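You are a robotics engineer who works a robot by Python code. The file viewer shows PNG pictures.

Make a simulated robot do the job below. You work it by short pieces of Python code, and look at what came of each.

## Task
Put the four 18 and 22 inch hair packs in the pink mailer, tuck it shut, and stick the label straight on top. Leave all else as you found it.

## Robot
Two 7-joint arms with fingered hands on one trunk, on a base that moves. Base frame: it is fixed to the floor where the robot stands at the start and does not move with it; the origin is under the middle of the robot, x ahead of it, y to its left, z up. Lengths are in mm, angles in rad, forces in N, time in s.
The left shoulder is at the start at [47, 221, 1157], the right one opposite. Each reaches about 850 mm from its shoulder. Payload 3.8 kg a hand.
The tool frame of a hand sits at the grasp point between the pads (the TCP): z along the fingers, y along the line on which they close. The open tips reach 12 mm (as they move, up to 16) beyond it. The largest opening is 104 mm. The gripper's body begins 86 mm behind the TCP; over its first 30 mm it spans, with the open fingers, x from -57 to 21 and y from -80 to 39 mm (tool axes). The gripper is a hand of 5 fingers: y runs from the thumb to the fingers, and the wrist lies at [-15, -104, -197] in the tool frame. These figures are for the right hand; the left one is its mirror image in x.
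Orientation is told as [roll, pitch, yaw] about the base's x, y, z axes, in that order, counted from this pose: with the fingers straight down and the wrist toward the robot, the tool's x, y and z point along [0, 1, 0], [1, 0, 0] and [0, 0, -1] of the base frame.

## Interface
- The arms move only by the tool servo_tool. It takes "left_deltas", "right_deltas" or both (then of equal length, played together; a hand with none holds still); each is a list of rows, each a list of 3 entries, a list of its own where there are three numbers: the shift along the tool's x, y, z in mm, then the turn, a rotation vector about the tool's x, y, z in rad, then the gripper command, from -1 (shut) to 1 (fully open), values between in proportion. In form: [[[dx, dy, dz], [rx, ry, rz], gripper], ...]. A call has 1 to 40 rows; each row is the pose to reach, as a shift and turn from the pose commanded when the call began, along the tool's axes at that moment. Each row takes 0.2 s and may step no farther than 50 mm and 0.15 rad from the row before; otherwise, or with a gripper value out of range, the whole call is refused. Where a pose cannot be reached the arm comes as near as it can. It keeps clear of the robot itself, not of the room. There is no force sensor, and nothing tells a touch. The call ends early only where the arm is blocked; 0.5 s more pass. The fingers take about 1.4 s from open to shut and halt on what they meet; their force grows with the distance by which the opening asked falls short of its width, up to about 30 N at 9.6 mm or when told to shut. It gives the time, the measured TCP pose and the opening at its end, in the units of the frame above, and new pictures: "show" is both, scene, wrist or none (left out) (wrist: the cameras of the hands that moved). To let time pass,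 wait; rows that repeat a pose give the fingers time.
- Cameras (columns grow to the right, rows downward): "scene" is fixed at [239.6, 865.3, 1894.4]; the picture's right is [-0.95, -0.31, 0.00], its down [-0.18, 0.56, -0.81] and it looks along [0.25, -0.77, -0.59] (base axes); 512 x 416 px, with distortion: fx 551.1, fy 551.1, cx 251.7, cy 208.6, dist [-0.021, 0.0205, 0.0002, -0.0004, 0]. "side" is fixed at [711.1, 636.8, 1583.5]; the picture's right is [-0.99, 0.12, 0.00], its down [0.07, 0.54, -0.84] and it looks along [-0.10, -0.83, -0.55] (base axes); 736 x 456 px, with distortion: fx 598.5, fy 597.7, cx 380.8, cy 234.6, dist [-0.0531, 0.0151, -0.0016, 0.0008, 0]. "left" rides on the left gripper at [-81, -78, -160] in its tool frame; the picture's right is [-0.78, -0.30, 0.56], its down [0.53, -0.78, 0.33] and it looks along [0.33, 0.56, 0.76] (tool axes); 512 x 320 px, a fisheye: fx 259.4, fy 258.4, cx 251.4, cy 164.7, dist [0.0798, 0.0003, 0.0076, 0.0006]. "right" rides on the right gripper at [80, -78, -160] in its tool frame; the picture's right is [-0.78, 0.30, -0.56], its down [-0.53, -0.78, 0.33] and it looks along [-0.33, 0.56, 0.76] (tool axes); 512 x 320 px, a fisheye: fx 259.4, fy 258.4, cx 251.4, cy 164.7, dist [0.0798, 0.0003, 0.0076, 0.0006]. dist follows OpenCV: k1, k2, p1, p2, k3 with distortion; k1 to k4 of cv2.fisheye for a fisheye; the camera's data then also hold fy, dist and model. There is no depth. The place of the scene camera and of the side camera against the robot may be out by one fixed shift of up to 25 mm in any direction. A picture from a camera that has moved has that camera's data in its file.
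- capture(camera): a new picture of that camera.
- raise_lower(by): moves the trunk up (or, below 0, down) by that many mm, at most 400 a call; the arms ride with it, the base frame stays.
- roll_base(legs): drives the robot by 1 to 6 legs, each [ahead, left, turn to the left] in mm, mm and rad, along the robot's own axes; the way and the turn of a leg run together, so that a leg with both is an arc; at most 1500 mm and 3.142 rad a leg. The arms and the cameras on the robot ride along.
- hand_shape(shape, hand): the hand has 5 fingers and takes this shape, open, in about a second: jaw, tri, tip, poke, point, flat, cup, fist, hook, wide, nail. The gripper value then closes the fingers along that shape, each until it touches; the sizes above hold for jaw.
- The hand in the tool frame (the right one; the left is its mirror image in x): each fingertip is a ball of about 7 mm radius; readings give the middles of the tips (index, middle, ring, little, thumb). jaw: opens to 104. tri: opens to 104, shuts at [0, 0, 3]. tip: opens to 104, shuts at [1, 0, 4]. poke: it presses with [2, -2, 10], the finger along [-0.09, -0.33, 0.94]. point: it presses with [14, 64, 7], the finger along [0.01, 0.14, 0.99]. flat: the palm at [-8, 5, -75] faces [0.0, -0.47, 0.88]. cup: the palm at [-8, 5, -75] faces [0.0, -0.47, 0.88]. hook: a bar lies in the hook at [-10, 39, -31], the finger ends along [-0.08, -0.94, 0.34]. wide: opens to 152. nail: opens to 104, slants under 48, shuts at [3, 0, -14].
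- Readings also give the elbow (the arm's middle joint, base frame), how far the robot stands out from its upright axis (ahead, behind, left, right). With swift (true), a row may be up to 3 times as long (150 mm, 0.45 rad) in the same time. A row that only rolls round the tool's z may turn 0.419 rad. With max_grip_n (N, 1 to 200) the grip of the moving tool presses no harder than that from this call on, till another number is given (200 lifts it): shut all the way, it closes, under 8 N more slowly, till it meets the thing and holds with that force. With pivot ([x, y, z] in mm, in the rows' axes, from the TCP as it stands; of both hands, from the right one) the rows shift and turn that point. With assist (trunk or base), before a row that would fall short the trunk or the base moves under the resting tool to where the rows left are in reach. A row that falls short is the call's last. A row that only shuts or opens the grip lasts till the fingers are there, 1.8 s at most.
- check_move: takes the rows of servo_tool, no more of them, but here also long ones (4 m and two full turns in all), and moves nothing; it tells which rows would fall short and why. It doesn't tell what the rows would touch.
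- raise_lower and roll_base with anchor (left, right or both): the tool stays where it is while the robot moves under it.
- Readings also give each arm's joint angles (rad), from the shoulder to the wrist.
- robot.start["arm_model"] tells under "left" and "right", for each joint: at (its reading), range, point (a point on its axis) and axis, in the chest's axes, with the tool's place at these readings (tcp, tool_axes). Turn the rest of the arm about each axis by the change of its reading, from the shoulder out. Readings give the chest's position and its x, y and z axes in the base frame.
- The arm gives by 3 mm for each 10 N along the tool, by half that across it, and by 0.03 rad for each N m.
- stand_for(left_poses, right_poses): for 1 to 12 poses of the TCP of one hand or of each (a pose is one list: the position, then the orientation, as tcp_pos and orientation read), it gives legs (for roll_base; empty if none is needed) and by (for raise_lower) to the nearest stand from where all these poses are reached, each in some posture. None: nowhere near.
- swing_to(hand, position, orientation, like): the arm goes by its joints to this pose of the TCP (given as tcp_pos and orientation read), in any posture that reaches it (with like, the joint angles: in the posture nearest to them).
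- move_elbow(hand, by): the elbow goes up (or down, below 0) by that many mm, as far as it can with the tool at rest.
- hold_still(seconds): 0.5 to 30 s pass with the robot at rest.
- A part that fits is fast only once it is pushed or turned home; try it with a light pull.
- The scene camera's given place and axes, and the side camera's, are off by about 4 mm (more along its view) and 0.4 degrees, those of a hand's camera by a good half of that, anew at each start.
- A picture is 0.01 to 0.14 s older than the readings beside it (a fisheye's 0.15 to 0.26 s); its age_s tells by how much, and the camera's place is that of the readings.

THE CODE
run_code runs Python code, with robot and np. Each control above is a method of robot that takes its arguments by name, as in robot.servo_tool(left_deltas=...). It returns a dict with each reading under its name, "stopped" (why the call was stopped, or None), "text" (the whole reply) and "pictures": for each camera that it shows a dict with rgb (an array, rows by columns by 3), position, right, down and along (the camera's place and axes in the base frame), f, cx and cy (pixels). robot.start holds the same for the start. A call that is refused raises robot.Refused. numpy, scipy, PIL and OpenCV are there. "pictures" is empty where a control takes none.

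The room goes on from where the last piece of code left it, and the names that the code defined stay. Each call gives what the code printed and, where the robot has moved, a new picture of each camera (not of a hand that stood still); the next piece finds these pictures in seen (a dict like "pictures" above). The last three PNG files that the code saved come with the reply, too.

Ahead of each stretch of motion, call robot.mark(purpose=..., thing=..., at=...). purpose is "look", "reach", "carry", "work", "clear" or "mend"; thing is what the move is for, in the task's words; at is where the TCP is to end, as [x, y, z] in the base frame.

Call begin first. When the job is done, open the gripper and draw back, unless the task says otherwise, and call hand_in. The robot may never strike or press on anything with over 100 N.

Request:
begin()

```text
The code runs in /workdir/runs/start0.
time: 0.0
left_tcp_pos: [469.3, 13.9, 976.2]
left_orientation: [0.0, 0.0, 0.002]
left_opening: 103.4
left_shape: jaw
left_fingertips: [[-5.5, 58.3, 3.4], [11.1, 58.7, 3.4], [27.6, 60.2, -0.5], [42.9, 57.0, -19.3], [0.3, -59.1, 1.8]]
left_joint angles: [0.833, 0.138, -0.709, 2.061, 0.157, -2.011, 0.775]
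left_elbow: [253.6, 240.9, 946.0]
right_tcp_pos: [402.4, -440.7, 963.7]
right_orientation: [-0.001, -0.001, 0.0]
right_opening: 103.5
right_shape: jaw
right_fingertips: [[6.0, 58.0, 2.1], [-10.9, 58.4, 4.1], [-27.8, 59.1, 0.1], [-42.8, 56.8, -19.4], [-0.7, -58.7, 1.7]]
right_joint angles: [-0.199, 0.899, 0.735, 2.173, 1.082, -1.504, 0.099]
right_elbow: [15.0, -460.5, 993.3]
trunk travel left (down, up): [-234.0, 222.0]
robot x, y, heading: [-2.8, 0.6, 0.003]
stands out: [545.0, 316.0, 314.0, 529.0]
chest position: [8.2, -0.1, 1161.4]
chest axes: [[0.9915, 0.0, -0.1304], [0.0, 1.0, 0.0001], [0.1304, -0.0001, 0.9915]]
at 0 s; pictures: scene, right, left, side
```

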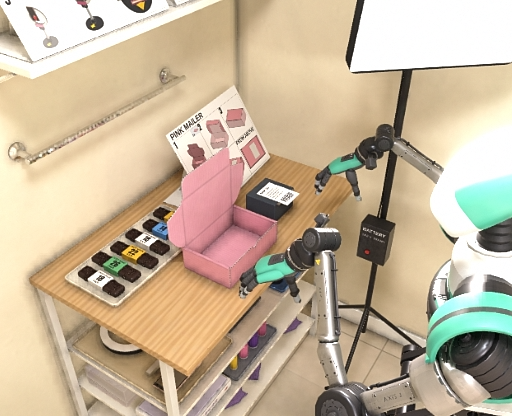

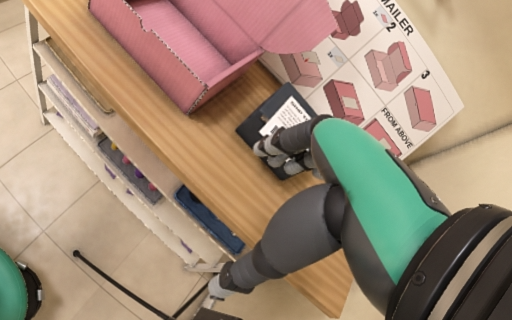

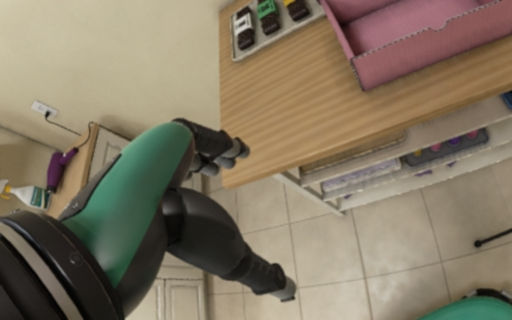

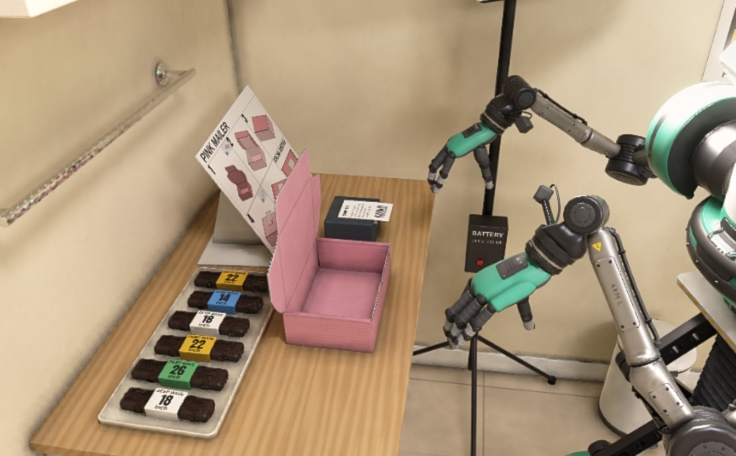

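```python
from PIL import Image
import cv2, os
print(robot.start.keys())
P0=robot.start['pictures']
for k,v in P0.items():
    print(k,{a:(b if a!='rgb' else b.shape) for a,b in v.items()})
def up(img,box,s,name):
    im=Image.fromarray(img).crop(box); im=im.resize((int(im.width*s),int(im.height*s)),Image.BICUBIC); im.save(name)
up(P0['side']['rgb'],(80,70,450,456),3,'a.png')
up(P0['scene']['rgb'],(40,70,340,330),4,'b.png')
up(P0['right']['rgb'],(80,0,480,220),3.5,'c.png')
print(robot.start['arm_model'])
```

```text
dict_keys(['stopped', 'text', 'time', 'left_tcp_pos', 'left_orientation', 'left_opening', 'left_shape', 'left_fingertips', 'left_joint angles', 'left_elbow', 'right_tcp_pos', 'right_orientation', 'right_opening', 'right_shape', 'right_fingertips', 'right_joint angles', 'right_elbow', 'trunk travel left (down, up)', 'robot x, y, heading', 'stands out', 'chest position', 'chest axes', 'pictures', 'arm_model'])
scene {'position': array([ 239.6,  865.3, 1894.4]), 'right': array([-0.9511, -0.309 ,  0.    ]), 'down': array([-0.1828,  0.5627, -0.8062]), 'along': array([ 0.2491, -0.7667, -0.5917]), 'f': 551.1, 'cx': 251.7, 'cy': 208.6, 'fy': 551.1, 'dist': array([-0.021 ,  0.0205,  0.0002, -0.0004,  0.    ]), 'model': 'radial', 'age_s': 0.126, 'rgb': (416, 512, 3)}
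right {'position': array([ 324.1, -360.4, 1123.8]), 'right': array([ 0.2966, -0.7763,  0.5562]), 'down': array([-0.777 , -0.5348, -0.3321]), 'along': array([ 0.5552, -0.3337, -0.7617]), 'f': 259.4, 'cx': 251.4, 'cy': 164.7, 'fy': 258.4, 'dist': array([0.0798, 0.0003, 0.0076, 0.0006]), 'model': 'fisheye', 'age_s': 0.244, 'rgb': (320, 512, 3)}
left {'position': array([ 391.4,  -65.6, 1137.1]), 'right': array([-0.2958, -0.7757, -0.5575]), 'down': array([-0.7773,  0.5347, -0.3317]), 'along': array([ 0.5554,  0.3352, -0.7611]), 'f': 259.4, 'cx': 251.4, 'cy': 164.7, 'fy': 258.4, 'dist': array([0.0798, 0.0003, 0.0076, 0.0006]), 'model': 'fisheye', 'age_s': 0.166, 'rgb': (320, 512, 3)}
side {'position': array([ 711.1,  636.8, 1583.5]), 'right': array([-0.9926,  0.1211,  0.    ]), 'down': array([ 0.0661,  0.5413, -0.8383]), 'along': array([-0.1016, -0.8321, -0.5453]), 'f': 598.5, 'cx': 380.8, 'cy': 234.6, 'fy': 597.7, 'dist': array([-0.0531,  0.0151, -0.0016,  0.0008,  0.    ]), 'model': 'radial', 'age_s': 0.089, 'rgb': (456, 736, 3)}
{'left': {'at': [0.83322, 0.13753, -0.70825, 2.06036, 0.15656, -2.0101, 0.77475], 'range': [[-1.15192, 2.96706], [-0.40143, 2.56563], [-2.56563, 2.56563], [0.03491, 2.51327], [-2.86234, 2.86234], [-2.00713, 2.00713], [-3.00197, 3.00197]], 'point': [[39.8, 152.2, 0.2], [39.8, 221.2, 0.2], [104.0, 233.2, -58.1], [270.9, 242.2, -179.4], [315.3, 170.4, -110.4], [351.9, 29.2, 58.3], [390.4, 29.2, 19.1]], 'axis': [[0.0, -1.0, 0.0001], [0.6723, 0.0001, 0.7403], [-0.7333, -0.1371, 0.666], [-0.3602, -0.7524, -0.5515], [-0.1641, 0.6331, -0.7565], [-0.4991, -0.7148, -0.4899], [-0.7004, -0.0003, 0.7138]], 'slides': [False, False, False, False, False, False, False], 'tcp': [481.1, 14.2, -123.7], 'tool_axes': [[-0.0003, 1.0, 0.0001], [0.9915, 0.0003, 0.1298], [0.1298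, 0.0001, -0.9915]]}, 'right': {'at': [-0.19932, 0.89867, 0.73478, 2.17259, 1.08141, -1.50447, 0.09931], 'range': [[-1.15192, 2.96706], [-0.40143, 2.56563], [-2.56563, 2.56563], [0.03491, 2.51327], [-2.86234, 2.86234], [-2.00713, 2.00713], [-3.00197, 3.00197]], 'point': [[39.7, -152.0, 0.3], [39.7, -221.0, 0.3], [29.0, -289.5, -53.2], [28.4, -461.8, -167.1], [118.5, -477.5, -107.8], [286.8, -455.5, 36.9], [325.4, -455.5, -2.4]], 'axis': [[0.0, -1.0, 0.0001], [-0.9802, 0.0, 0.1979], [-0.1232, -0.7825, -0.6103], [-0.5424, -0.4619, 0.7018], [0.7548, 0.0989, 0.6484], [0.0707, -0.9951, 0.0695], [0.7007, 0.0, -0.7134]], 'slides': [False, False, False, False, False, False, False], 'tcp': [416.1, -440.5, -145.1], 'tool_axes': [[0.0, 1.0, 0.0], [0.9915, 0.0, 0.1303], [0.1303, 0.0, -0.9915]]}}
at 0 s; pictures: a.png, b.png, c.png
```

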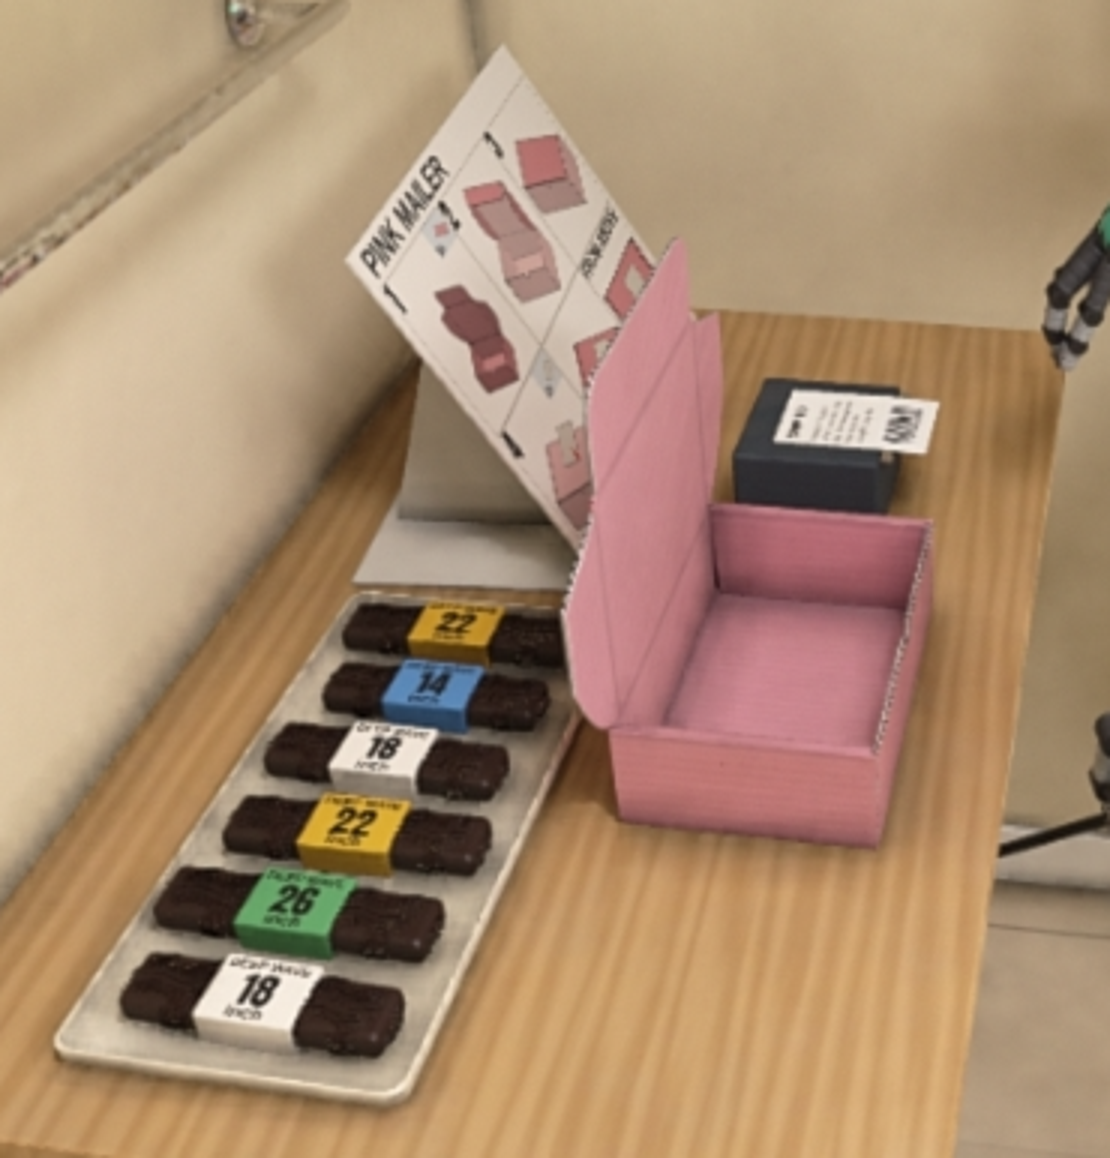

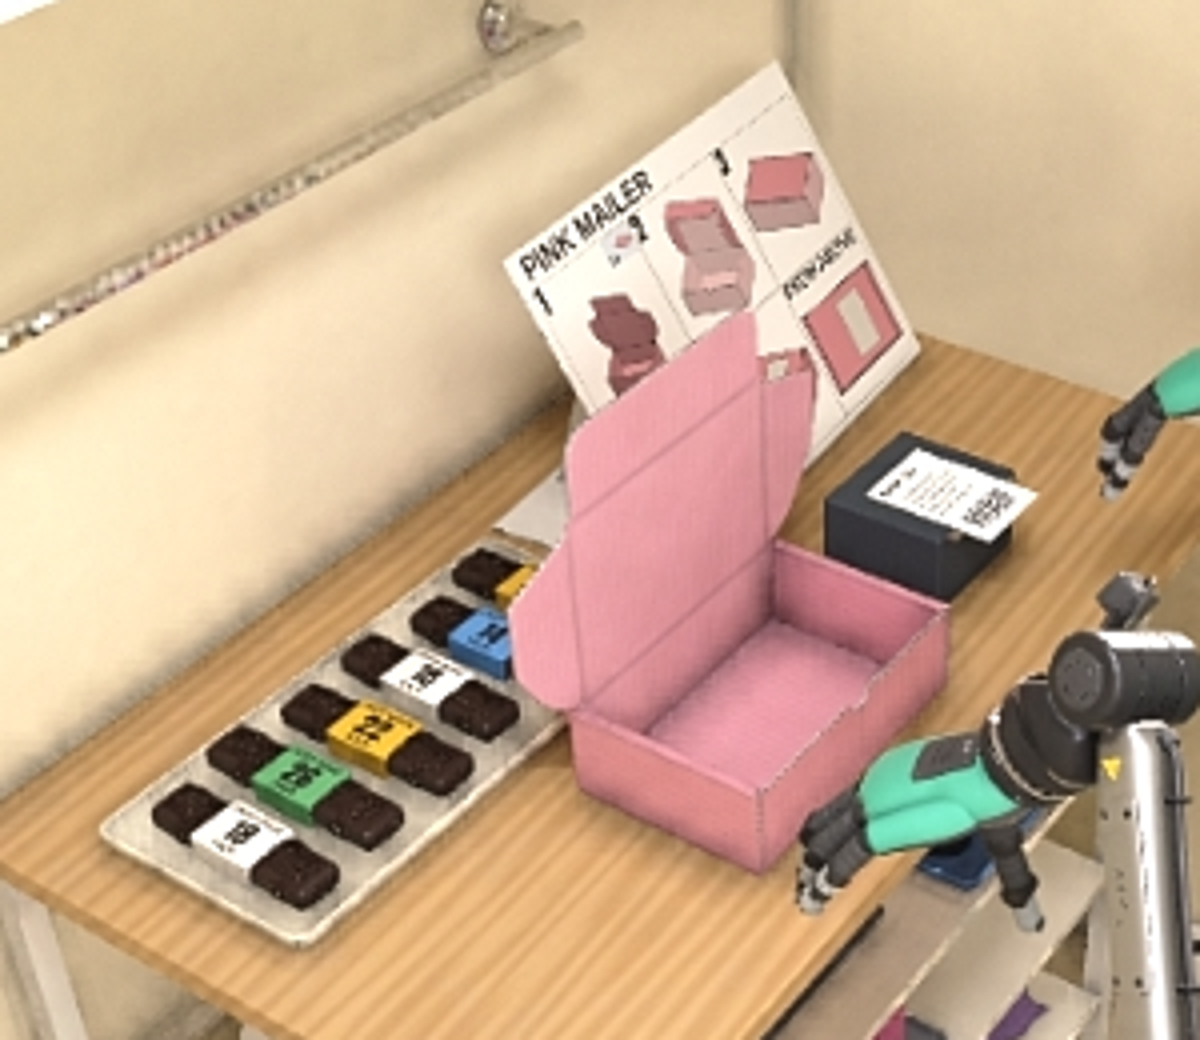

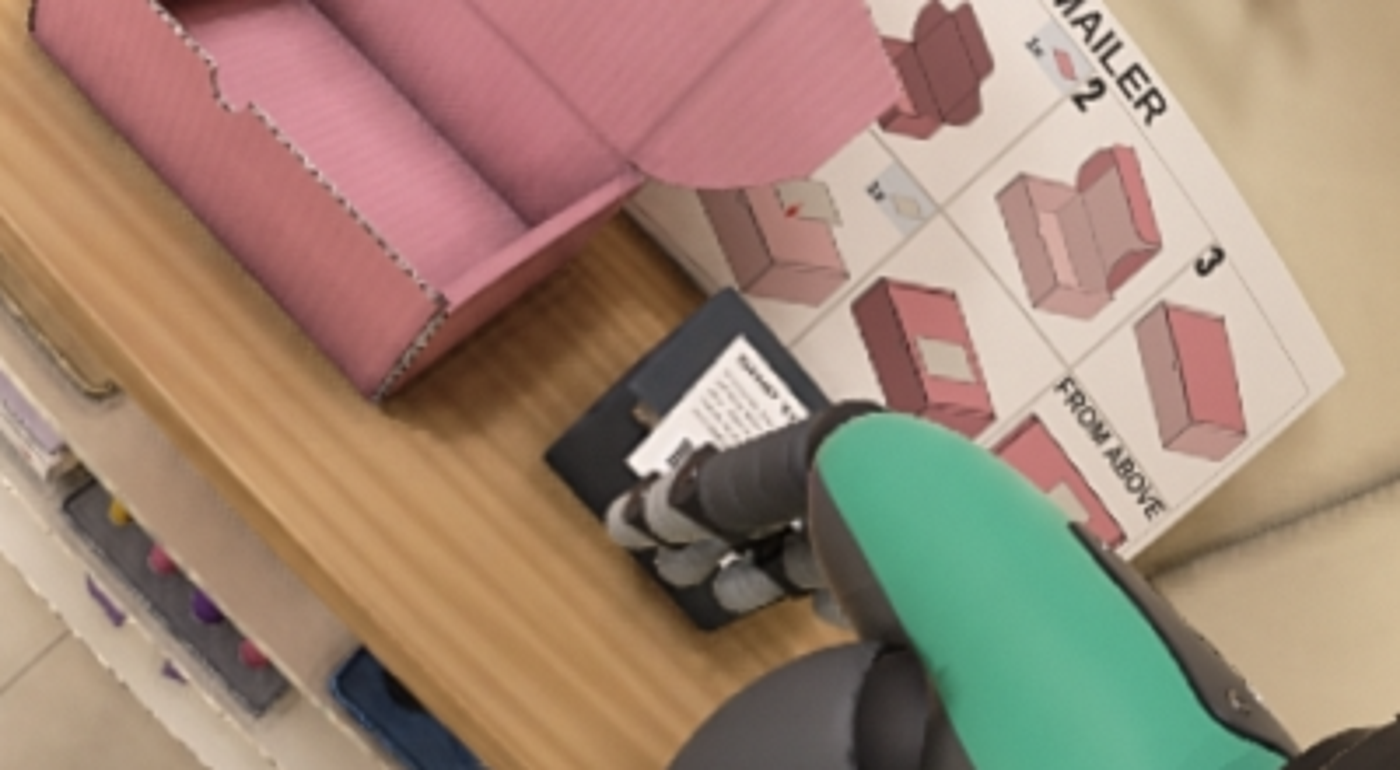

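```python
from scipy.spatial.transform import Rotation as Rot
from scipy.optimize import least_squares
from PIL import ImageDraw
def Kof(c): return np.array([[c['f'],0,c['cx']],[0,c['fy'],c['cy']],[0,0,1.]])
def Rof(c): return np.array([c['right'],c['down'],c['along']])
def proj(c,P):
    P=np.atleast_2d(np.array(P,float)); Q=(P-c['position'])@Rof(c).T
    if c['model']=='fisheye':
        r=np.hypot(Q[:,0],Q[:,1]); th=np.arctan2(r,Q[:,2]); k=c['dist']
        td=th*(1+k[0]*th**2+k[1]*th**4+k[2]*th**6+k[3]*th**8)
        s=td/np.maximum(r,1e-9)
        return np.c_[c['f']*Q[:,0]*s+c['cx'],c['fy']*Q[:,1]*s+c['cy']]
    uv,_=cv2.projectPoints(Q.reshape(-1,1,3),np.zeros(3),np.zeros(3),Kof(c),np.array(c['dist']))
    return uv.reshape(-1,2)
def ray(c,uv):
    p=np.array(uv,float).reshape(1,1,2)
    if c['model']=='fisheye':
        x=(p[0,0,0]-c['cx'])/c['f']; y=(p[0,0,1]-c['cy'])/c['fy']; td=np.hypot(x,y); k=c['dist']; th=td
        for _ in range(30):
            th=th-(th*(1+k[0]*th**2+k[1]*th**4+k[2]*th**6+k[3]*th**8)-td)/(1+3*k[0]*th**2+5*k[1]*th**4+7*k[2]*th**6+9*k[3]*th**8)
        d=np.array([x/td*np.sin(th),y/td*np.sin(th),np.cos(th)])
    else:
        q=cv2.undistortPoints(p,Kof(c),np.array(c['dist']))[0,0]; d=np.array([q[0],q[1],1.])
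    d=d@Rof(c); return d/np.linalg.norm(d)
def onz(c,uv,z):
    d=ray(c,uv); return c['position']+d*(z-c['position'][2])/d[2]
def tri(obs):
    A=np.zeros((3,3));b=np.zeros(3)
    for c,uv in obs:
        d=ray(c,uv);M=np.eye(3)-np.outer(d,d);A+=M;b+=M@c['position']
    p=np.linalg.solve(A,b)
    return p,[np.round(proj(c,p)[0]-np.array(uv),1) for c,uv in obs]
def zoom(c,box,s,name,pts=None,lines=None,grid=20):
    im=Image.fromarray(c['rgb']).crop(box); im=im.resize((int(im.width*s),int(im.height*s)),Image.BICUBIC)
    d=ImageDraw.Draw(im)
    T=lambda u:((u[0]-box[0]+.5)*s,(u[1]-box[1]+.5)*s)
    if grid:
        for u in range((box[0]//grid+1)*grid,box[2],grid):
            x=T((u,0))[0]; d.line([(x,0),(x,8)],fill=(0,0,255)); d.text((x+2,8),str(u),fill=(0,0,255))
        for v in range((box[1]//grid+1)*grid,box[3],grid):
            y=T((0,v))[1]; d.line([(0,y),(8,y)],fill=(0,0,255)); d.text((10,y-5),str(v),fill=(0,0,255))
    if pts is not None:
        for u in proj(c,pts):
            x,y=T(u); d.ellipse([x-3,y-3,x+3,y+3],outline=(0,255,255))
    if lines is not None:
        for L in lines:
            L=np.array(L,float)
            for a,b in zip(L[:-1],L[1:]):
                uu=proj(c,np.linspace(a,b,8)); d.line([T(u) for u in uu],fill=(0,255,255))
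    im.save(name)
np.set_printoptions(precision=1,suppress=True,linewidth=160)
sc,sd,cr,cl=P0['scene'],P0['side'],P0['right'],P0['left']
def A(x,y): return (80+x/3-.5,70+y/3-.5)
def B(x,y): return (40+x/4-.5,70+y/4-.5)
def C(x,y): return (80+x/3.5-.5,y/3.5-.5)
feat={
 'FL top':[(sd,A(880,756)),(sc,B(762,792))],
 'FL bot':[(sd,A(880,846)),(sc,B(760,873))],
 'BL bot':[(sd,A(620,822)),(sc,B(579,790))],
 'BL top':[(sd,A(611,729)),(sc,B(572,712))],
 'FR top':[(sd,A(932,522)),(sc,B(948,607)),(cr,C(446,303))],
 'BR top':[(sd,A(713,506)),(sc,B(777,541)),(cr,C(636,170))],
 'BR in bot':[(sd,A(718,592)),(sc,B(773,620)),(cr,C(530,226))],
 'lab1':[(sd,A(791,390)),(sc,B(918,448))],
 'lab2':[(sd,A(939,402)),(sc,B(1038,492))],
 'lab3':[(sd,A(927,453)),(sc,B(990,543)),(cr,C(627,461))],
 'lab4':[(sd,A(773,443)),(sc,B(866,494)),(cr,C(741,336))],
 'card TL':[(sd,A(346,261)),(sc,B(503,264))],
 'card TR':[(sd,A(504,45)),(sc,B(776,61)),(cr,C(1345,372))],
 'tuck TR':[(sd,A(681,238)),(sc,B(752,312))],
 'wingR tip':[(sd,A(718,313)),(sc,B(808,349))],
 'p18 c':[(sd,A(258,990)),(sc,B(240,836))],
 'p26':[(sd,A(295,900)),(sc,B(301,776))],
 'p22':[(sd,A(353,823)),(sc,B(374,727))],
 'p18b':[(sd,A(383,748)),(sc,B(427,678))],
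 'p14':[(sd,A(433,685)),(sc,B(492,634))],
}
for k,v in feat.items():
    print(k,*tri(v[:2]), tri(v) if len(v)>2 else '')
zoom(sd,(250,130,410,370),5,'a.png')
zoom(sc,(150,135,290,300),7,'b.png')
zoom(cl,(210,0,512,130),4.5,'c.png')
```

```text
FL top [ 630.3 -149.1  896.2] [array([-0.7, -3.2]), array([-0.2,  2.2])] 
FL bot [ 631.2 -142.5  829.2] [array([-0.4, -2.4]), array([-0.2,  1.6])] 
BL bot [ 786.3 -190.   821. ] [array([-0.4, -2.1]), array([-0.1,  1.4])] 
BL top [ 785.  -189.2  895.6] [array([-0.5, -2. ]), array([-0. ,  1.3])] 
FR top [ 568.2 -384.1  895.9] [array([-0.6, -2. ]), array([0.1, 1.5])] (array([ 564. , -375.1,  896.6]), [array([2.1, 0. ]), array([0.6, 3.4]), array([ 9. , -4.3])])
BR top [ 717.8 -428.2  892.3] [array([-0.6, -2. ]), array([0.1, 1.5])] (array([ 712.9, -412.4,  896. ]), [array([1.9, 0.5]), array([-0.1,  3.7]), array([ 7.6, -2.6])])
BR in bot [ 718.1 -415.2  825.7] [array([-0.4, -1.5]), array([0. , 1.1])] (array([ 710.5, -392.4,  834.5]), [array([3.3, 1.1]), array([-0.2,  3.7]), array([ 8.5, -3.3])])
lab1 [ 651.9 -589.8  890.2] [array([-0.6, -1.8]), array([0.2, 1.4])] 
lab2 [ 540.8 -549.7  895.4] [array([-0.7, -2.1]), array([0.1, 1.7])] 
lab3 [ 559.8 -472.7  896.2] [array([-0.5, -1.5]), array([0.1, 1.2])] (array([ 555.9, -463.5,  895.5]), [array([1.8, 0.8]), array([0.5, 3.3]), array([ 9.5, -4. ])])
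lab4 [ 671.  -508.3  893. ] [array([-0.7, -2.1]), array([0.2, 1.6])] (array([ 667.2, -495.8,  893.3]), [array([1.3, 0.5]), array([0.1, 3.9]), array([ 8.4, -2.6])])
card TL [ 945.9 -461.3 1079.4] [array([-0.9, -1.8]), array([0.4, 1.3])] 
card TR [ 870.8 -872.3 1082.3] [array([-0.9, -1.7]), array([0.5, 1.3])] (array([ 871.4, -862.8, 1078.9]), [array([-1.3,  0.8]), array([-0.6,  3.3]), array([5.7, 0.5])])
tuck TR [ 726.1 -411.5 1104.9] [array([-0.6, -1.4]), array([0.2, 1. ])] 
wingR tip [ 708.2 -483.5 1024.8] [array([-2.2, -6. ]), array([0.6, 4.4])] 
p18 c [974.3 -49.5 849.1] [array([-0.1, -1.6]), array([-0.2,  1. ])] 
p26 [ 965.9 -117.8  847. ] [array([-0.3, -1.9]), array([-0.1,  1.2])] 
p22 [ 942.5 -182.   844.9] [array([-0.5, -2.4]), array([-0.1,  1.5])] 
p18b [ 932.1 -246.4  845. ] [array([-0.3, -1.5]), array([-0.,  1.])] 
p14 [ 907.  -306.5  846.3] [array([-0.5, -2. ]), array([0. , 1.4])]
at 0 s; pictures: a.png, b.png, c.png
```

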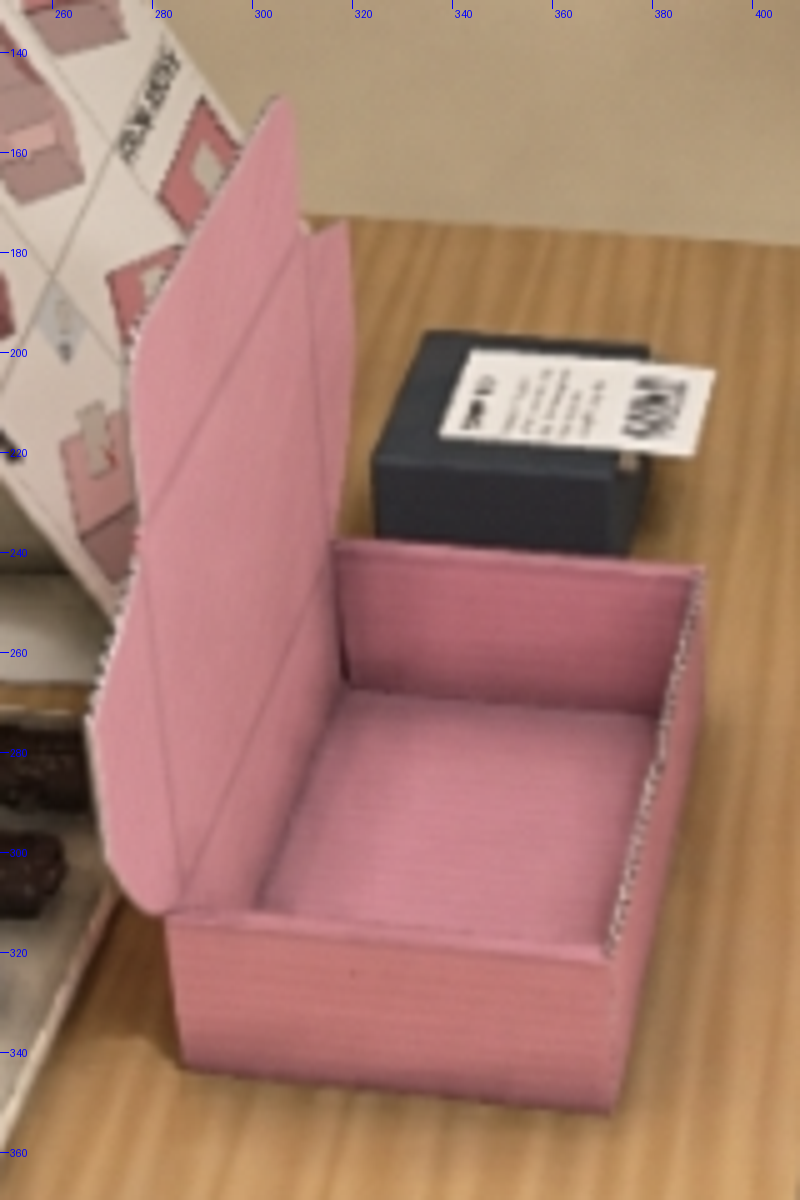

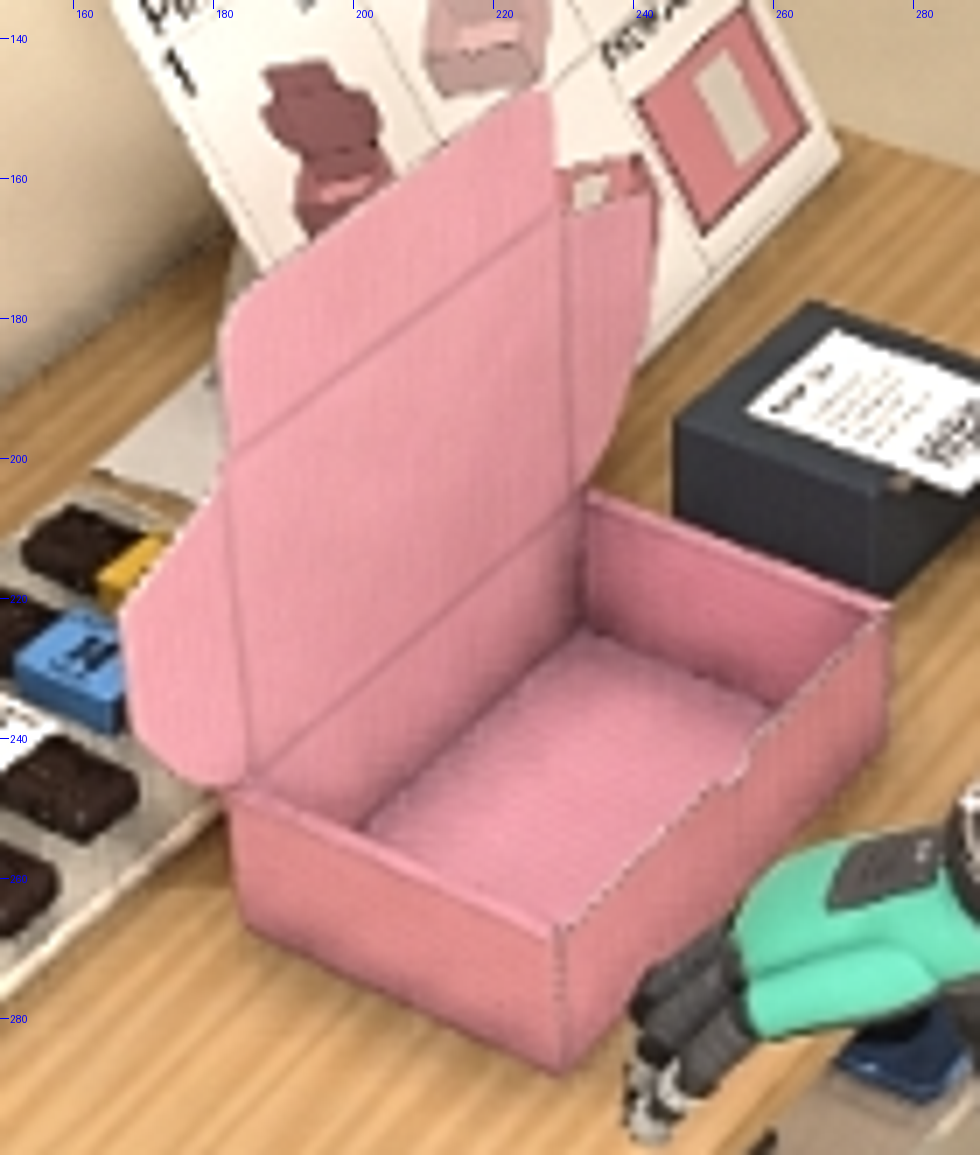

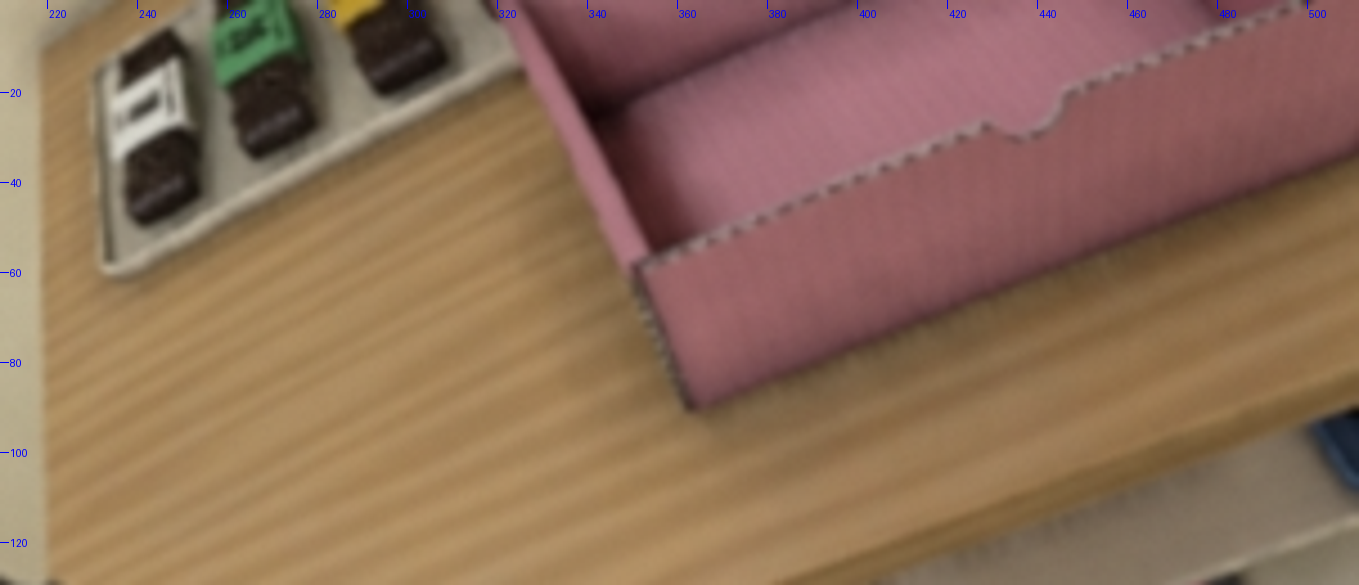

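```python
R0=np.array([[0,1,0],[1,0,0],[0,0,-1.]]).T
def Rm(o): return Rot.from_euler('xyz',o).as_matrix()@R0
def ori(R): return Rot.from_matrix(R@R0.T).as_euler('xyz')
def tips(r,h): return np.array(r[h+'_tcp_pos'])+np.array(r[h+'_fingertips'])@Rm(r[h+'_orientation']).T
st=robot.start
TL,TR=tips(st,'left'),tips(st,'right')
print(TL,TR)
print(proj(sd,TL),proj(sd,TR),proj(sc,TL),proj(sc,TR))
def tile(names,out,cols=2):
    ims=[Image.open(n) for n in names]; w=max(i.width for i in ims);h=max(i.height for i in ims)
    o=Image.new('RGB',(w*cols,h*((len(ims)+cols-1)//cols)))
    for k,i in enumerate(ims): o.paste(i,((k%cols)*w,(k//cols)*h))
    o.save(out)
zoom(sd,(430,280,550,360),6,'t1.png',TL,grid=10);zoom(sd,(410,130,530,210),6,'t2.png',TR,grid=10)
zoom(sc,(225,245,315,315),8,'t3.png',TL,grid=10);zoom(sc,(295,145,385,215),8,'t4.png',TR,grid=10)
tile(['t1.png','t2.png','t3.png','t4.png'],'a.png')
zoom(cl,(160,100,320,310),4,'t1.png',TL);zoom(cr,(190,100,350,310),4,'t2.png',TR)
tile(['t1.png','t2.png'],'b.png')
for n in ['t1.png','t2.png','t3.png','t4.png']: os.remove(n)
```

```text
[[527.6   8.5 972.8]
 [528.   25.1 972.8]
 [529.4  41.6 976.7]
 [526.2  56.9 995.5]
 [410.2  14.1 974.4]] [[ 460.4 -434.7  961.7]
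 [ 460.8 -451.6  959.7]
 [ 461.5 -468.5  963.7]
 [ 459.2 -483.5  983.2]
 [ 343.7 -441.4  961.9]]
[[453.2 343.4]
 [455.5 351.4]
 [457.3 357.6]
 [463.  355.4]
 [531.8 338.2]] [[437.5 198.8]
 [435.7 195.7]
 [433.9 190.3]
 [434.1 178.9]
 [490.7 193.9]] [[247.7 298.6]
 [245.3 303.6]
 [242.3 307.3]
 [241.4 306.5]
 [296.5 311.5]] [[317.5 201.8]
 [318.6 199.1]
 [319.7 194.8]
 [322.1 186.8]
 [357.9 207.7]]
at 0 s; pictures: a.png, b.png
```

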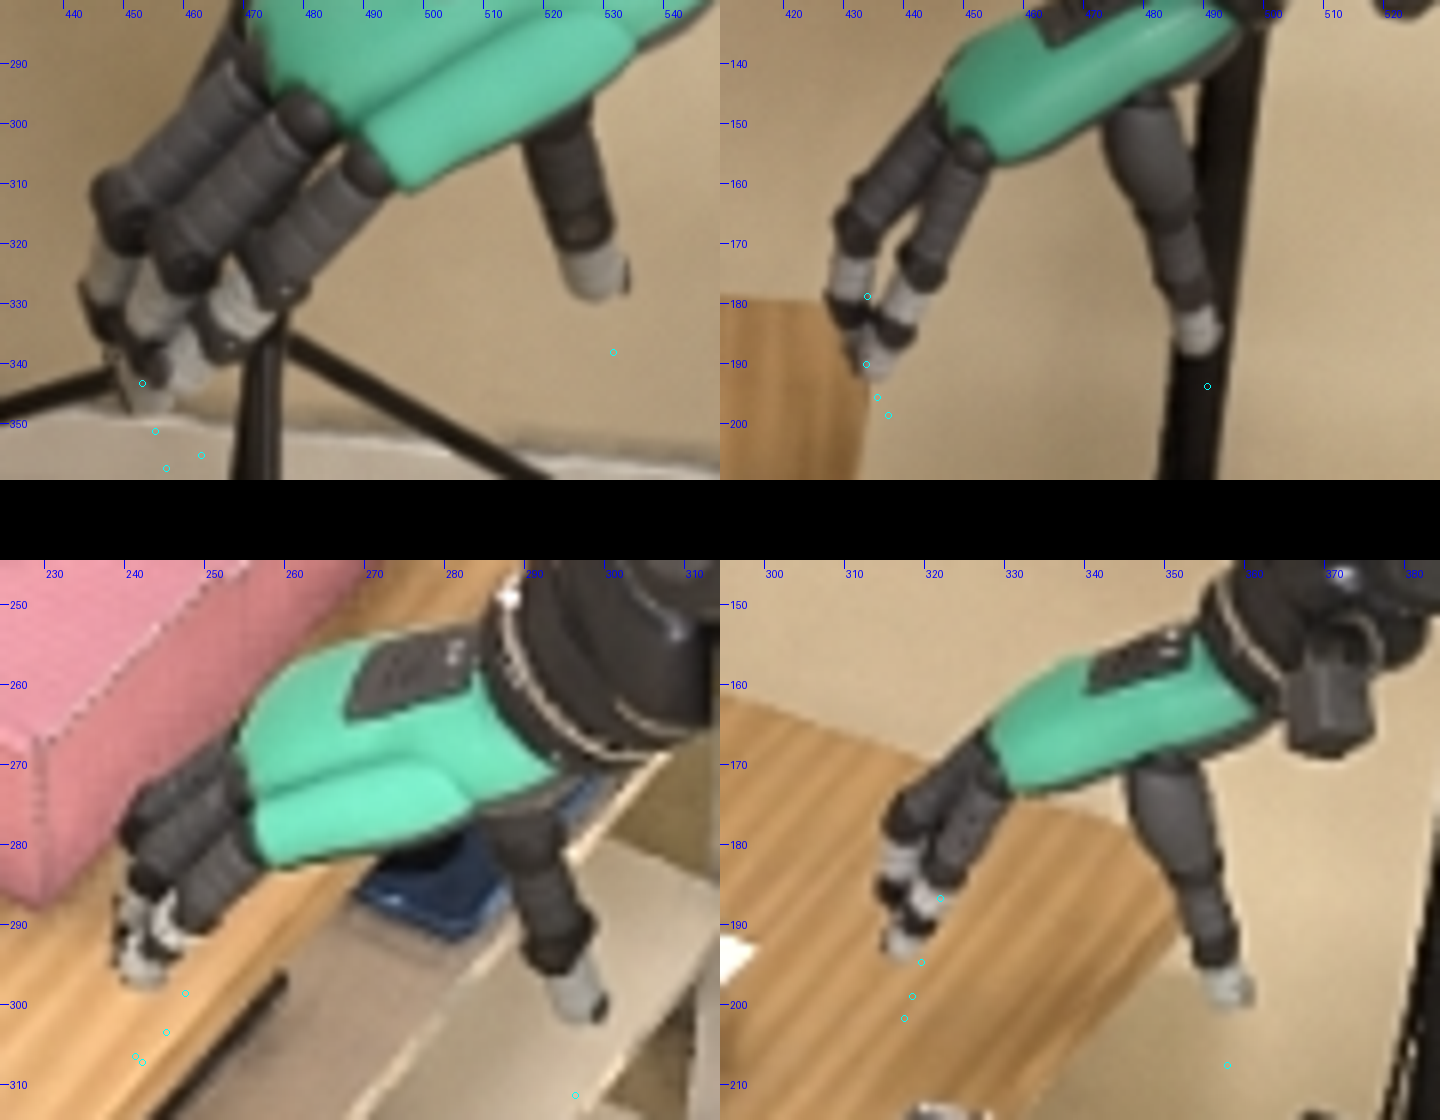

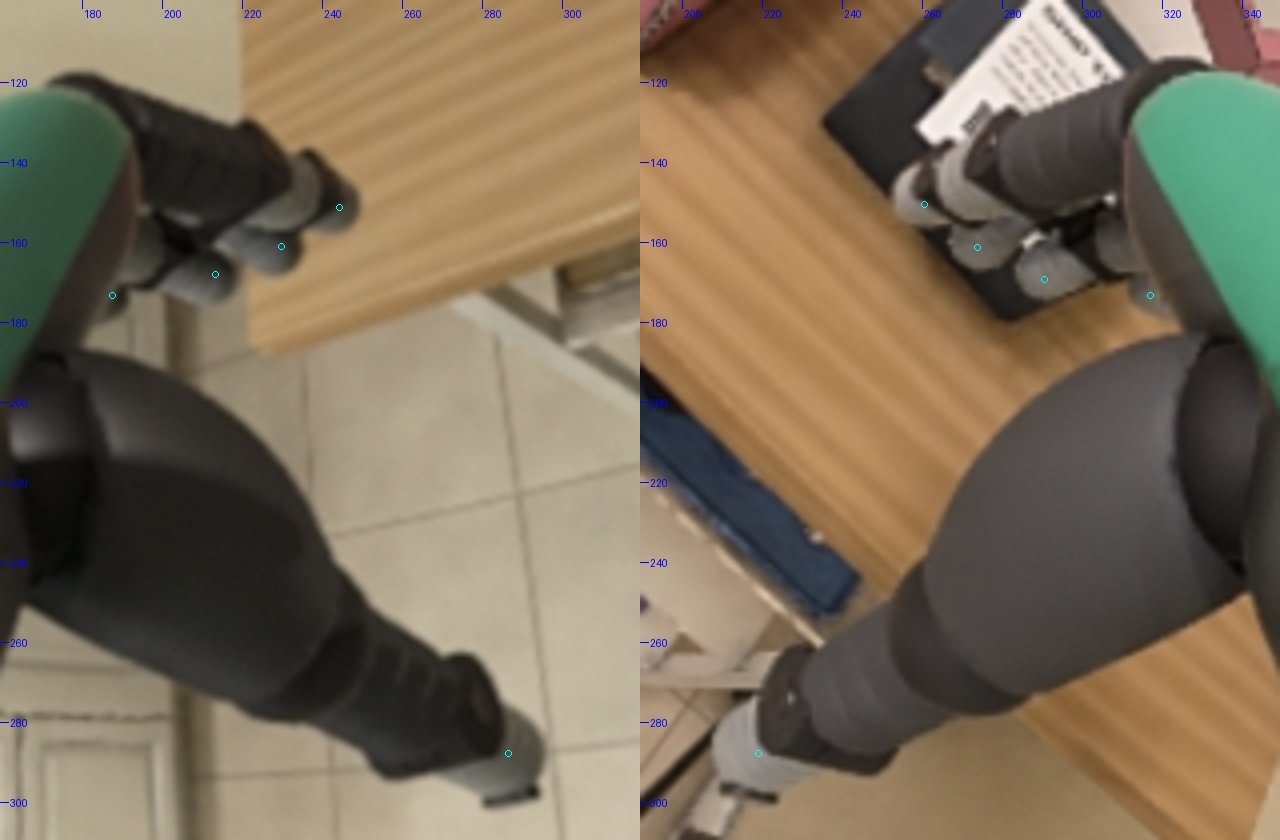

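```python
def Z(box,s): return lambda x,y:(box[0]+x/s-.5,box[1]+y/s-.5)
a=Z((250,130),5); b=Z((150,135),7); l=Z((210,0),4.5)
RAW={'side':sd,'scene':sc,'right':cr,'left':cl}
# observations: name -> list of (camname, camdict, uv)
OBS={}
def ob(n,*items):
    for cam,c,uv in items: OBS.setdefault(n,[]).append((cam,{k:v for k,v in c.items() if k!='rgb'},uv))
S=lambda uv:('side',sd,uv); SC=lambda uv:('scene',sc,uv); RR=lambda uv:('right',cr,uv); LL=lambda uv:('left',cl,uv)
ob('FLt',S(a(609,960)),SC(b(560,935)),LL(l(634,266)))
ob('FLb',S(a(611,1113)),SC(b(560,1077)),LL(l(690,410)))
ob('BLb',S(a(184,1066)),SC(b(241,930)))
ob('BLt',S(a(165,915)),SC(b(229,792)))
ob('FRt',S(a(704,567)),SC(b(890,605)),RR(C(446,303)))
ob('FRb',S(a(705,706)),SC(b(886,727)),RR(C(377,400)))
ob('notch',SC(b(735,780)),LL(l(1028,138)),RR(C(226,106)))
ob('BRt',S(a(333,538)),SC(b(590,488)),RR(C(640,172)))
ob('lab1',S(a(471,349)),SC(B(918,448)))
ob('lab2',S(a(716,370)),SC(B(1038,492)))
ob('lab3',S(a(694,455)),SC(B(990,543)),RR(C(627,461)))
ob('lab4',S(a(440,437)),SC(B(866,494)),RR(C(741,336)))
ob('cardTL',S(A(346,261)),SC(B(503,264)))
ob('cardTR',S(A(504,45)),SC(B(776,61)),RR(C(1345,372)))
ob('blkBL',S(a(372,457)),SC(b(672,422)),RR(C(731,288)))
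ob('p18',S(A(258,990)),SC(B(240,836)),LL(l(150,108)))
ob('p26',S(A(295,900)),SC(B(301,776)),LL(l(252,36)))
ob('p22',S(A(353,823)),SC(B(374,727)))
ob('p18b',S(A(383,748)),SC(B(427,678)))
ob('p14',S(A(433,685)),SC(B(492,634)))
ob('trayFL',S(A(404,1097)),SC(B(302,943)),LL(l(106,272)))
ob('hingeTL',S(a(143,520)),SC(b(224,462)))
ob('hingeTR',S(a(303,232)),SC(b(559,203)))
KN=[('side',sd,(528.8,325),TL[4]),('side',sd,(488.8,184.5),TR[4]),('side',sd,(435.5,189.3),TR[0]),('side',sd,(453.8,344),TL[2]),
    ('scene',sc,(296.7,299.3),TL[4]),('scene',sc,(358,198.2),TR[4]),('scene',sc,(317.3,192.3),TR[0]),('scene',sc,(242,295),TL[2]),
    ('left',cl,(243,151),TL[0]),('left',cl,(287.5,288.5),TL[4]),('right',cr,(259.5,150),TR[0]),('right',cr,(217,288.5),TR[4])]
CN=['side','scene','left','right']
CAL=np.zeros(27)
def corr(cam,c,x=None):
    x=CAL if x is None else x
    i=CN.index(cam); e=x[3+6*i:9+6*i]; R=Rof(c); d=dict(c)
    d['position']=np.array(c['position'])+e[:3]@R+(x[:3] if i<2 else 0)
    R2=Rot.from_rotvec(e[3:]/1000).as_matrix()@R
    d['right'],d['down'],d['along']=R2
    return d
def bundle():
    global CAL,PT
    names=list(OBS); p0=np.array([tri([(corr(cam,c),uv) for cam,c,uv in OBS[n]])[0] for n in names])
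    sig=np.r_[[15]*3,[3,3,5,5,5,5]*2,[1.8,1.8,2.5,3,3,3]*2]
    def f(x):
        r=[x[:27]/sig]
        for k,n in enumerate(names):
            for cam,c,uv in OBS[n]: r.append((proj(corr(cam,c,x),x[27+3*k:30+3*k])[0]-uv)/0.6)
        for cam,c,uv,P in KN: r.append((proj(corr(cam,c,x),P)[0]-uv)/1.0)
        return np.concatenate(r)
    s=least_squares(f,np.r_[CAL,p0.ravel()],loss='soft_l1')
    CAL=s.x[:27]; PT={n:s.x[27+3*k:30+3*k] for k,n in enumerate(names)}
    print('shift',CAL[:3],'\n',CAL[3:].reshape(4,6))
    for n in names: print(n,PT[n],[np.round(proj(corr(cam,c),PT[n])[0]-uv,1).tolist() for cam,c,uv in OBS[n]])
    print([np.round(proj(corr(cam,c),P)[0]-uv,1).tolist() for cam,c,uv,P in KN])
bundle()
```

```text
shift [ -4.8  14.1 -14.3] 
 [[-0.5 -0.2 -0.2 -0.2  2.5 -0.7]
 [ 0.5  1.  -0.5  3.6  1.6 -2.5]
 [-0.1  0.   0.1  0.1 -2.2 -0.5]
 [ 0.8  0.2  1.   0.4  0.6  1.4]]
FLt [ 630.4 -135.2  877. ] [[-0.1, -0.7], [-0.5, 0.2], [0.1, 0.3]]
FLb [ 630.6 -134.2  803.1] [[-0.1, -0.0], [0.1, 0.0], [-0.0, 0.0]]
BLb [ 783.9 -173.7  805.6] [[0.1, 0.3], [0.0, -0.5]]
BLt [ 784.3 -176.   876.7] [[0.0, 0.1], [0.0, -0.2]]
FRt [ 565.6 -370.4  878.9] [[-0.1, -0.1], [-0.1, -0.1], [-0.1, 0.1]]
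FRb [ 565.1 -372.   807.2] [[-0.4, -0.5], [0.2, 0.9], [-0.1, 0.0]]
notch [ 599.1 -253.   863.4] [[-0.8, 1.2], [0.4, -0.4], [-0.2, -0.0]]
BRt [ 717.  -409.4  879.9] [[0.3, -0.0], [-1.0, -0.1], [-0.0, 0.1]]
lab1 [ 648.7 -571.7  874.6] [[0.0, 0.0], [-0.0, -0.0]]
lab2 [ 538.1 -534.7  877.2] [[-0.1, -0.2], [0.0, 0.3]]
lab3 [ 557.8 -461.6  876.4] [[-0.0, 0.2], [0.1, -0.5], [-0.1, 0.0]]
lab4 [ 668.1 -491.4  877.1] [[-0.1, -0.3], [-0.0, 0.1], [-0.1, 0.1]]
cardTL [ 942.6 -443.8 1064. ] [[0.0, 0.0], [-0.0, -0.0]]
cardTR [ 867.2 -849.3 1067.5] [[0.1, 0.0], [-0.3, 0.1], [0.2, 0.1]]
blkBL [ 698.7 -479.5  874.2] [[0.0, 0.5], [0.2, -0.6], [0.1, -0.1]]
p18 [975.2 -40.1 826.3] [[-0.1, 0.3], [0.4, -0.3], [-0.1, -0.1]]
p26 [ 965.3 -105.3  827.2] [[0.0, 0.2], [0.1, -0.0], [-0.0, -0.2]]
p22 [ 941.4 -168.5  825.7] [[-0.0, -0.2], [-0.0, 0.4]]
p18b [ 930.8 -232.7  827.2] [[0.1, 0.2], [-0.0, -0.5]]
p14 [ 905.5 -292.5  828.1] [[-0.0, -0.0], [0.0, 0.1]]
trayFL [892.9  27.4 813. ] [[-0.3, -0.5], [0.0, 0.2], [0.0, 1.2]]
hingeTL [ 776.7 -184.5 1037.4] [[0.1, 0.4], [-0.1, -1.0]]
hingeTR [ 720.8 -401.1 1029.4] [[-0.1, -0.3], [0.1, 0.5]]
[[0.0, 0.1], [0.3, 0.6], [0.5, 0.6], [0.5, -0.1], [0.4, 0.3], [0.3, -0.2], [0.7, 0.0], [1.1, 0.6], [0.8, 0.2], [-1.2, -0.5], [0.3, 0.1], [0.7, -0.5]]
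at 0 s; pictures: none, as the robot has not moved
```

```python
sdc,scc,crc,clc=corr('side',sd),corr('scene',sc),corr('right',cr),corr('left',cl)
yawB=-0.268
U=np.array([np.cos(yawB),np.sin(yawB),0]);V=np.array([-np.sin(yawB),np.cos(yawB),0]);W=np.array([0,0,1.])
O=np.array([598.,-253,0])
def Bx(u,v,z): return O+u*U+v*V+z*W
def toB(P): P=np.array(P,float)-O; return np.stack([P@U,P@V,P@W],-1)
for n,p in PT.items(): print(n,toB(p))
def rect(c,org,e1,e2,r1,r2,s,name,grid=20,marks=None):
    # picture right = e1 , picture up = e2
    aa=np.arange(r1[0],r1[1],1/s); bb=np.arange(r2[1],r2[0],-1/s)
    Ga,Gb=np.meshgrid(aa,bb); Pp=org+Ga[...,None]*e1+Gb[...,None]*e2
    uv=proj(c,Pp.reshape(-1,3)).reshape(Ga.shape+(2,)).astype(np.float32)
    im=Image.fromarray(cv2.remap(c['rgb'],uv[...,0],uv[...,1],cv2.INTER_CUBIC)); d=ImageDraw.Draw(im)
    for x in range(int(np.ceil(r1[0]/grid))*grid,int(r1[1]),grid):
        X=(x-r1[0])*s; d.line([(X,0),(X,8)],fill=(0,0,255)); d.text((X+2,8),str(x),fill=(0,0,255))
        for y in range(int(np.ceil(r2[0]/grid))*grid,int(r2[1]),grid):
            Y=(r2[1]-y)*s; d.point([(X,Y),(X+1,Y),(X,Y+1),(X+1,Y+1)],fill=(0,255,255))
    for y in range(int(np.ceil(r2[0]/grid))*grid,int(r2[1]),grid):
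        Y=(r2[1]-y)*s; d.line([(0,Y),(8,Y)],fill=(0,0,255)); d.text((10,Y-5),str(y),fill=(0,0,255))
    if marks is not None:
        for L in marks: d.line([((x-r1[0])*s,(r2[1]-y)*s) for x,y in L],fill=(0,255,0))
    im.save(name); return im
# picture right = U, up = V
rect(sdc,Bx(0,0,827),U,V,(180,440),(-100,380),2.5,'/tmp/t1.png');rect(scc,Bx(0,0,827),U,V,(180,440),(-100,380),2.5,'/tmp/t2.png')
tile(['/tmp/t1.png','/tmp/t2.png'],'a.png')
rect(scc,Bx(0,0,805),U,V,(-500,600),(-750,600),0.8,'b.png',grid=100)
rect(sdc,Bx(0,0,805),U,V,(-500,600),(-750,600),0.8,'c.png',grid=100)
```

```text
FLt [  0.1 122.2 877. ]
FLb [ -0.  123.2 803.1]
BLb [158.3 125.7 805.6]
BLt [159.3 123.6 876.7]
FRt [  -0.1 -121.8  878.9]
FRb [  -0.2 -123.5  807.2]
notch [  1.    0.2 863.4]
BRt [ 156.2 -119.3  879.9]
lab1 [ 133.3 -293.9  874.6]
lab2 [  16.8 -287.5  877.2]
lab3 [  16.5 -211.8  876.4]
lab4 [ 130.7 -211.3  877.1]
cardTL [ 382.8  -92.7 1064. ]
cardTR [ 417.5 -503.7 1067.5]
blkBL [ 157.1 -191.7  874.2]
p18 [307.4 305.2 826.3]
p26 [315.1 239.7 827.2]
p22 [308.8 172.4 825.7]
p18b [315.5 107.7 827.2]
p14 [307.   43.3 828.1]
trayFL [210.1 348.5 813. ]
hingeTL [ 154.1  113.3 1037.4]
hingeTR [ 157.6 -110.3 1029.4]
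at 0 s; pictures: a.png, b.png, c.png
```

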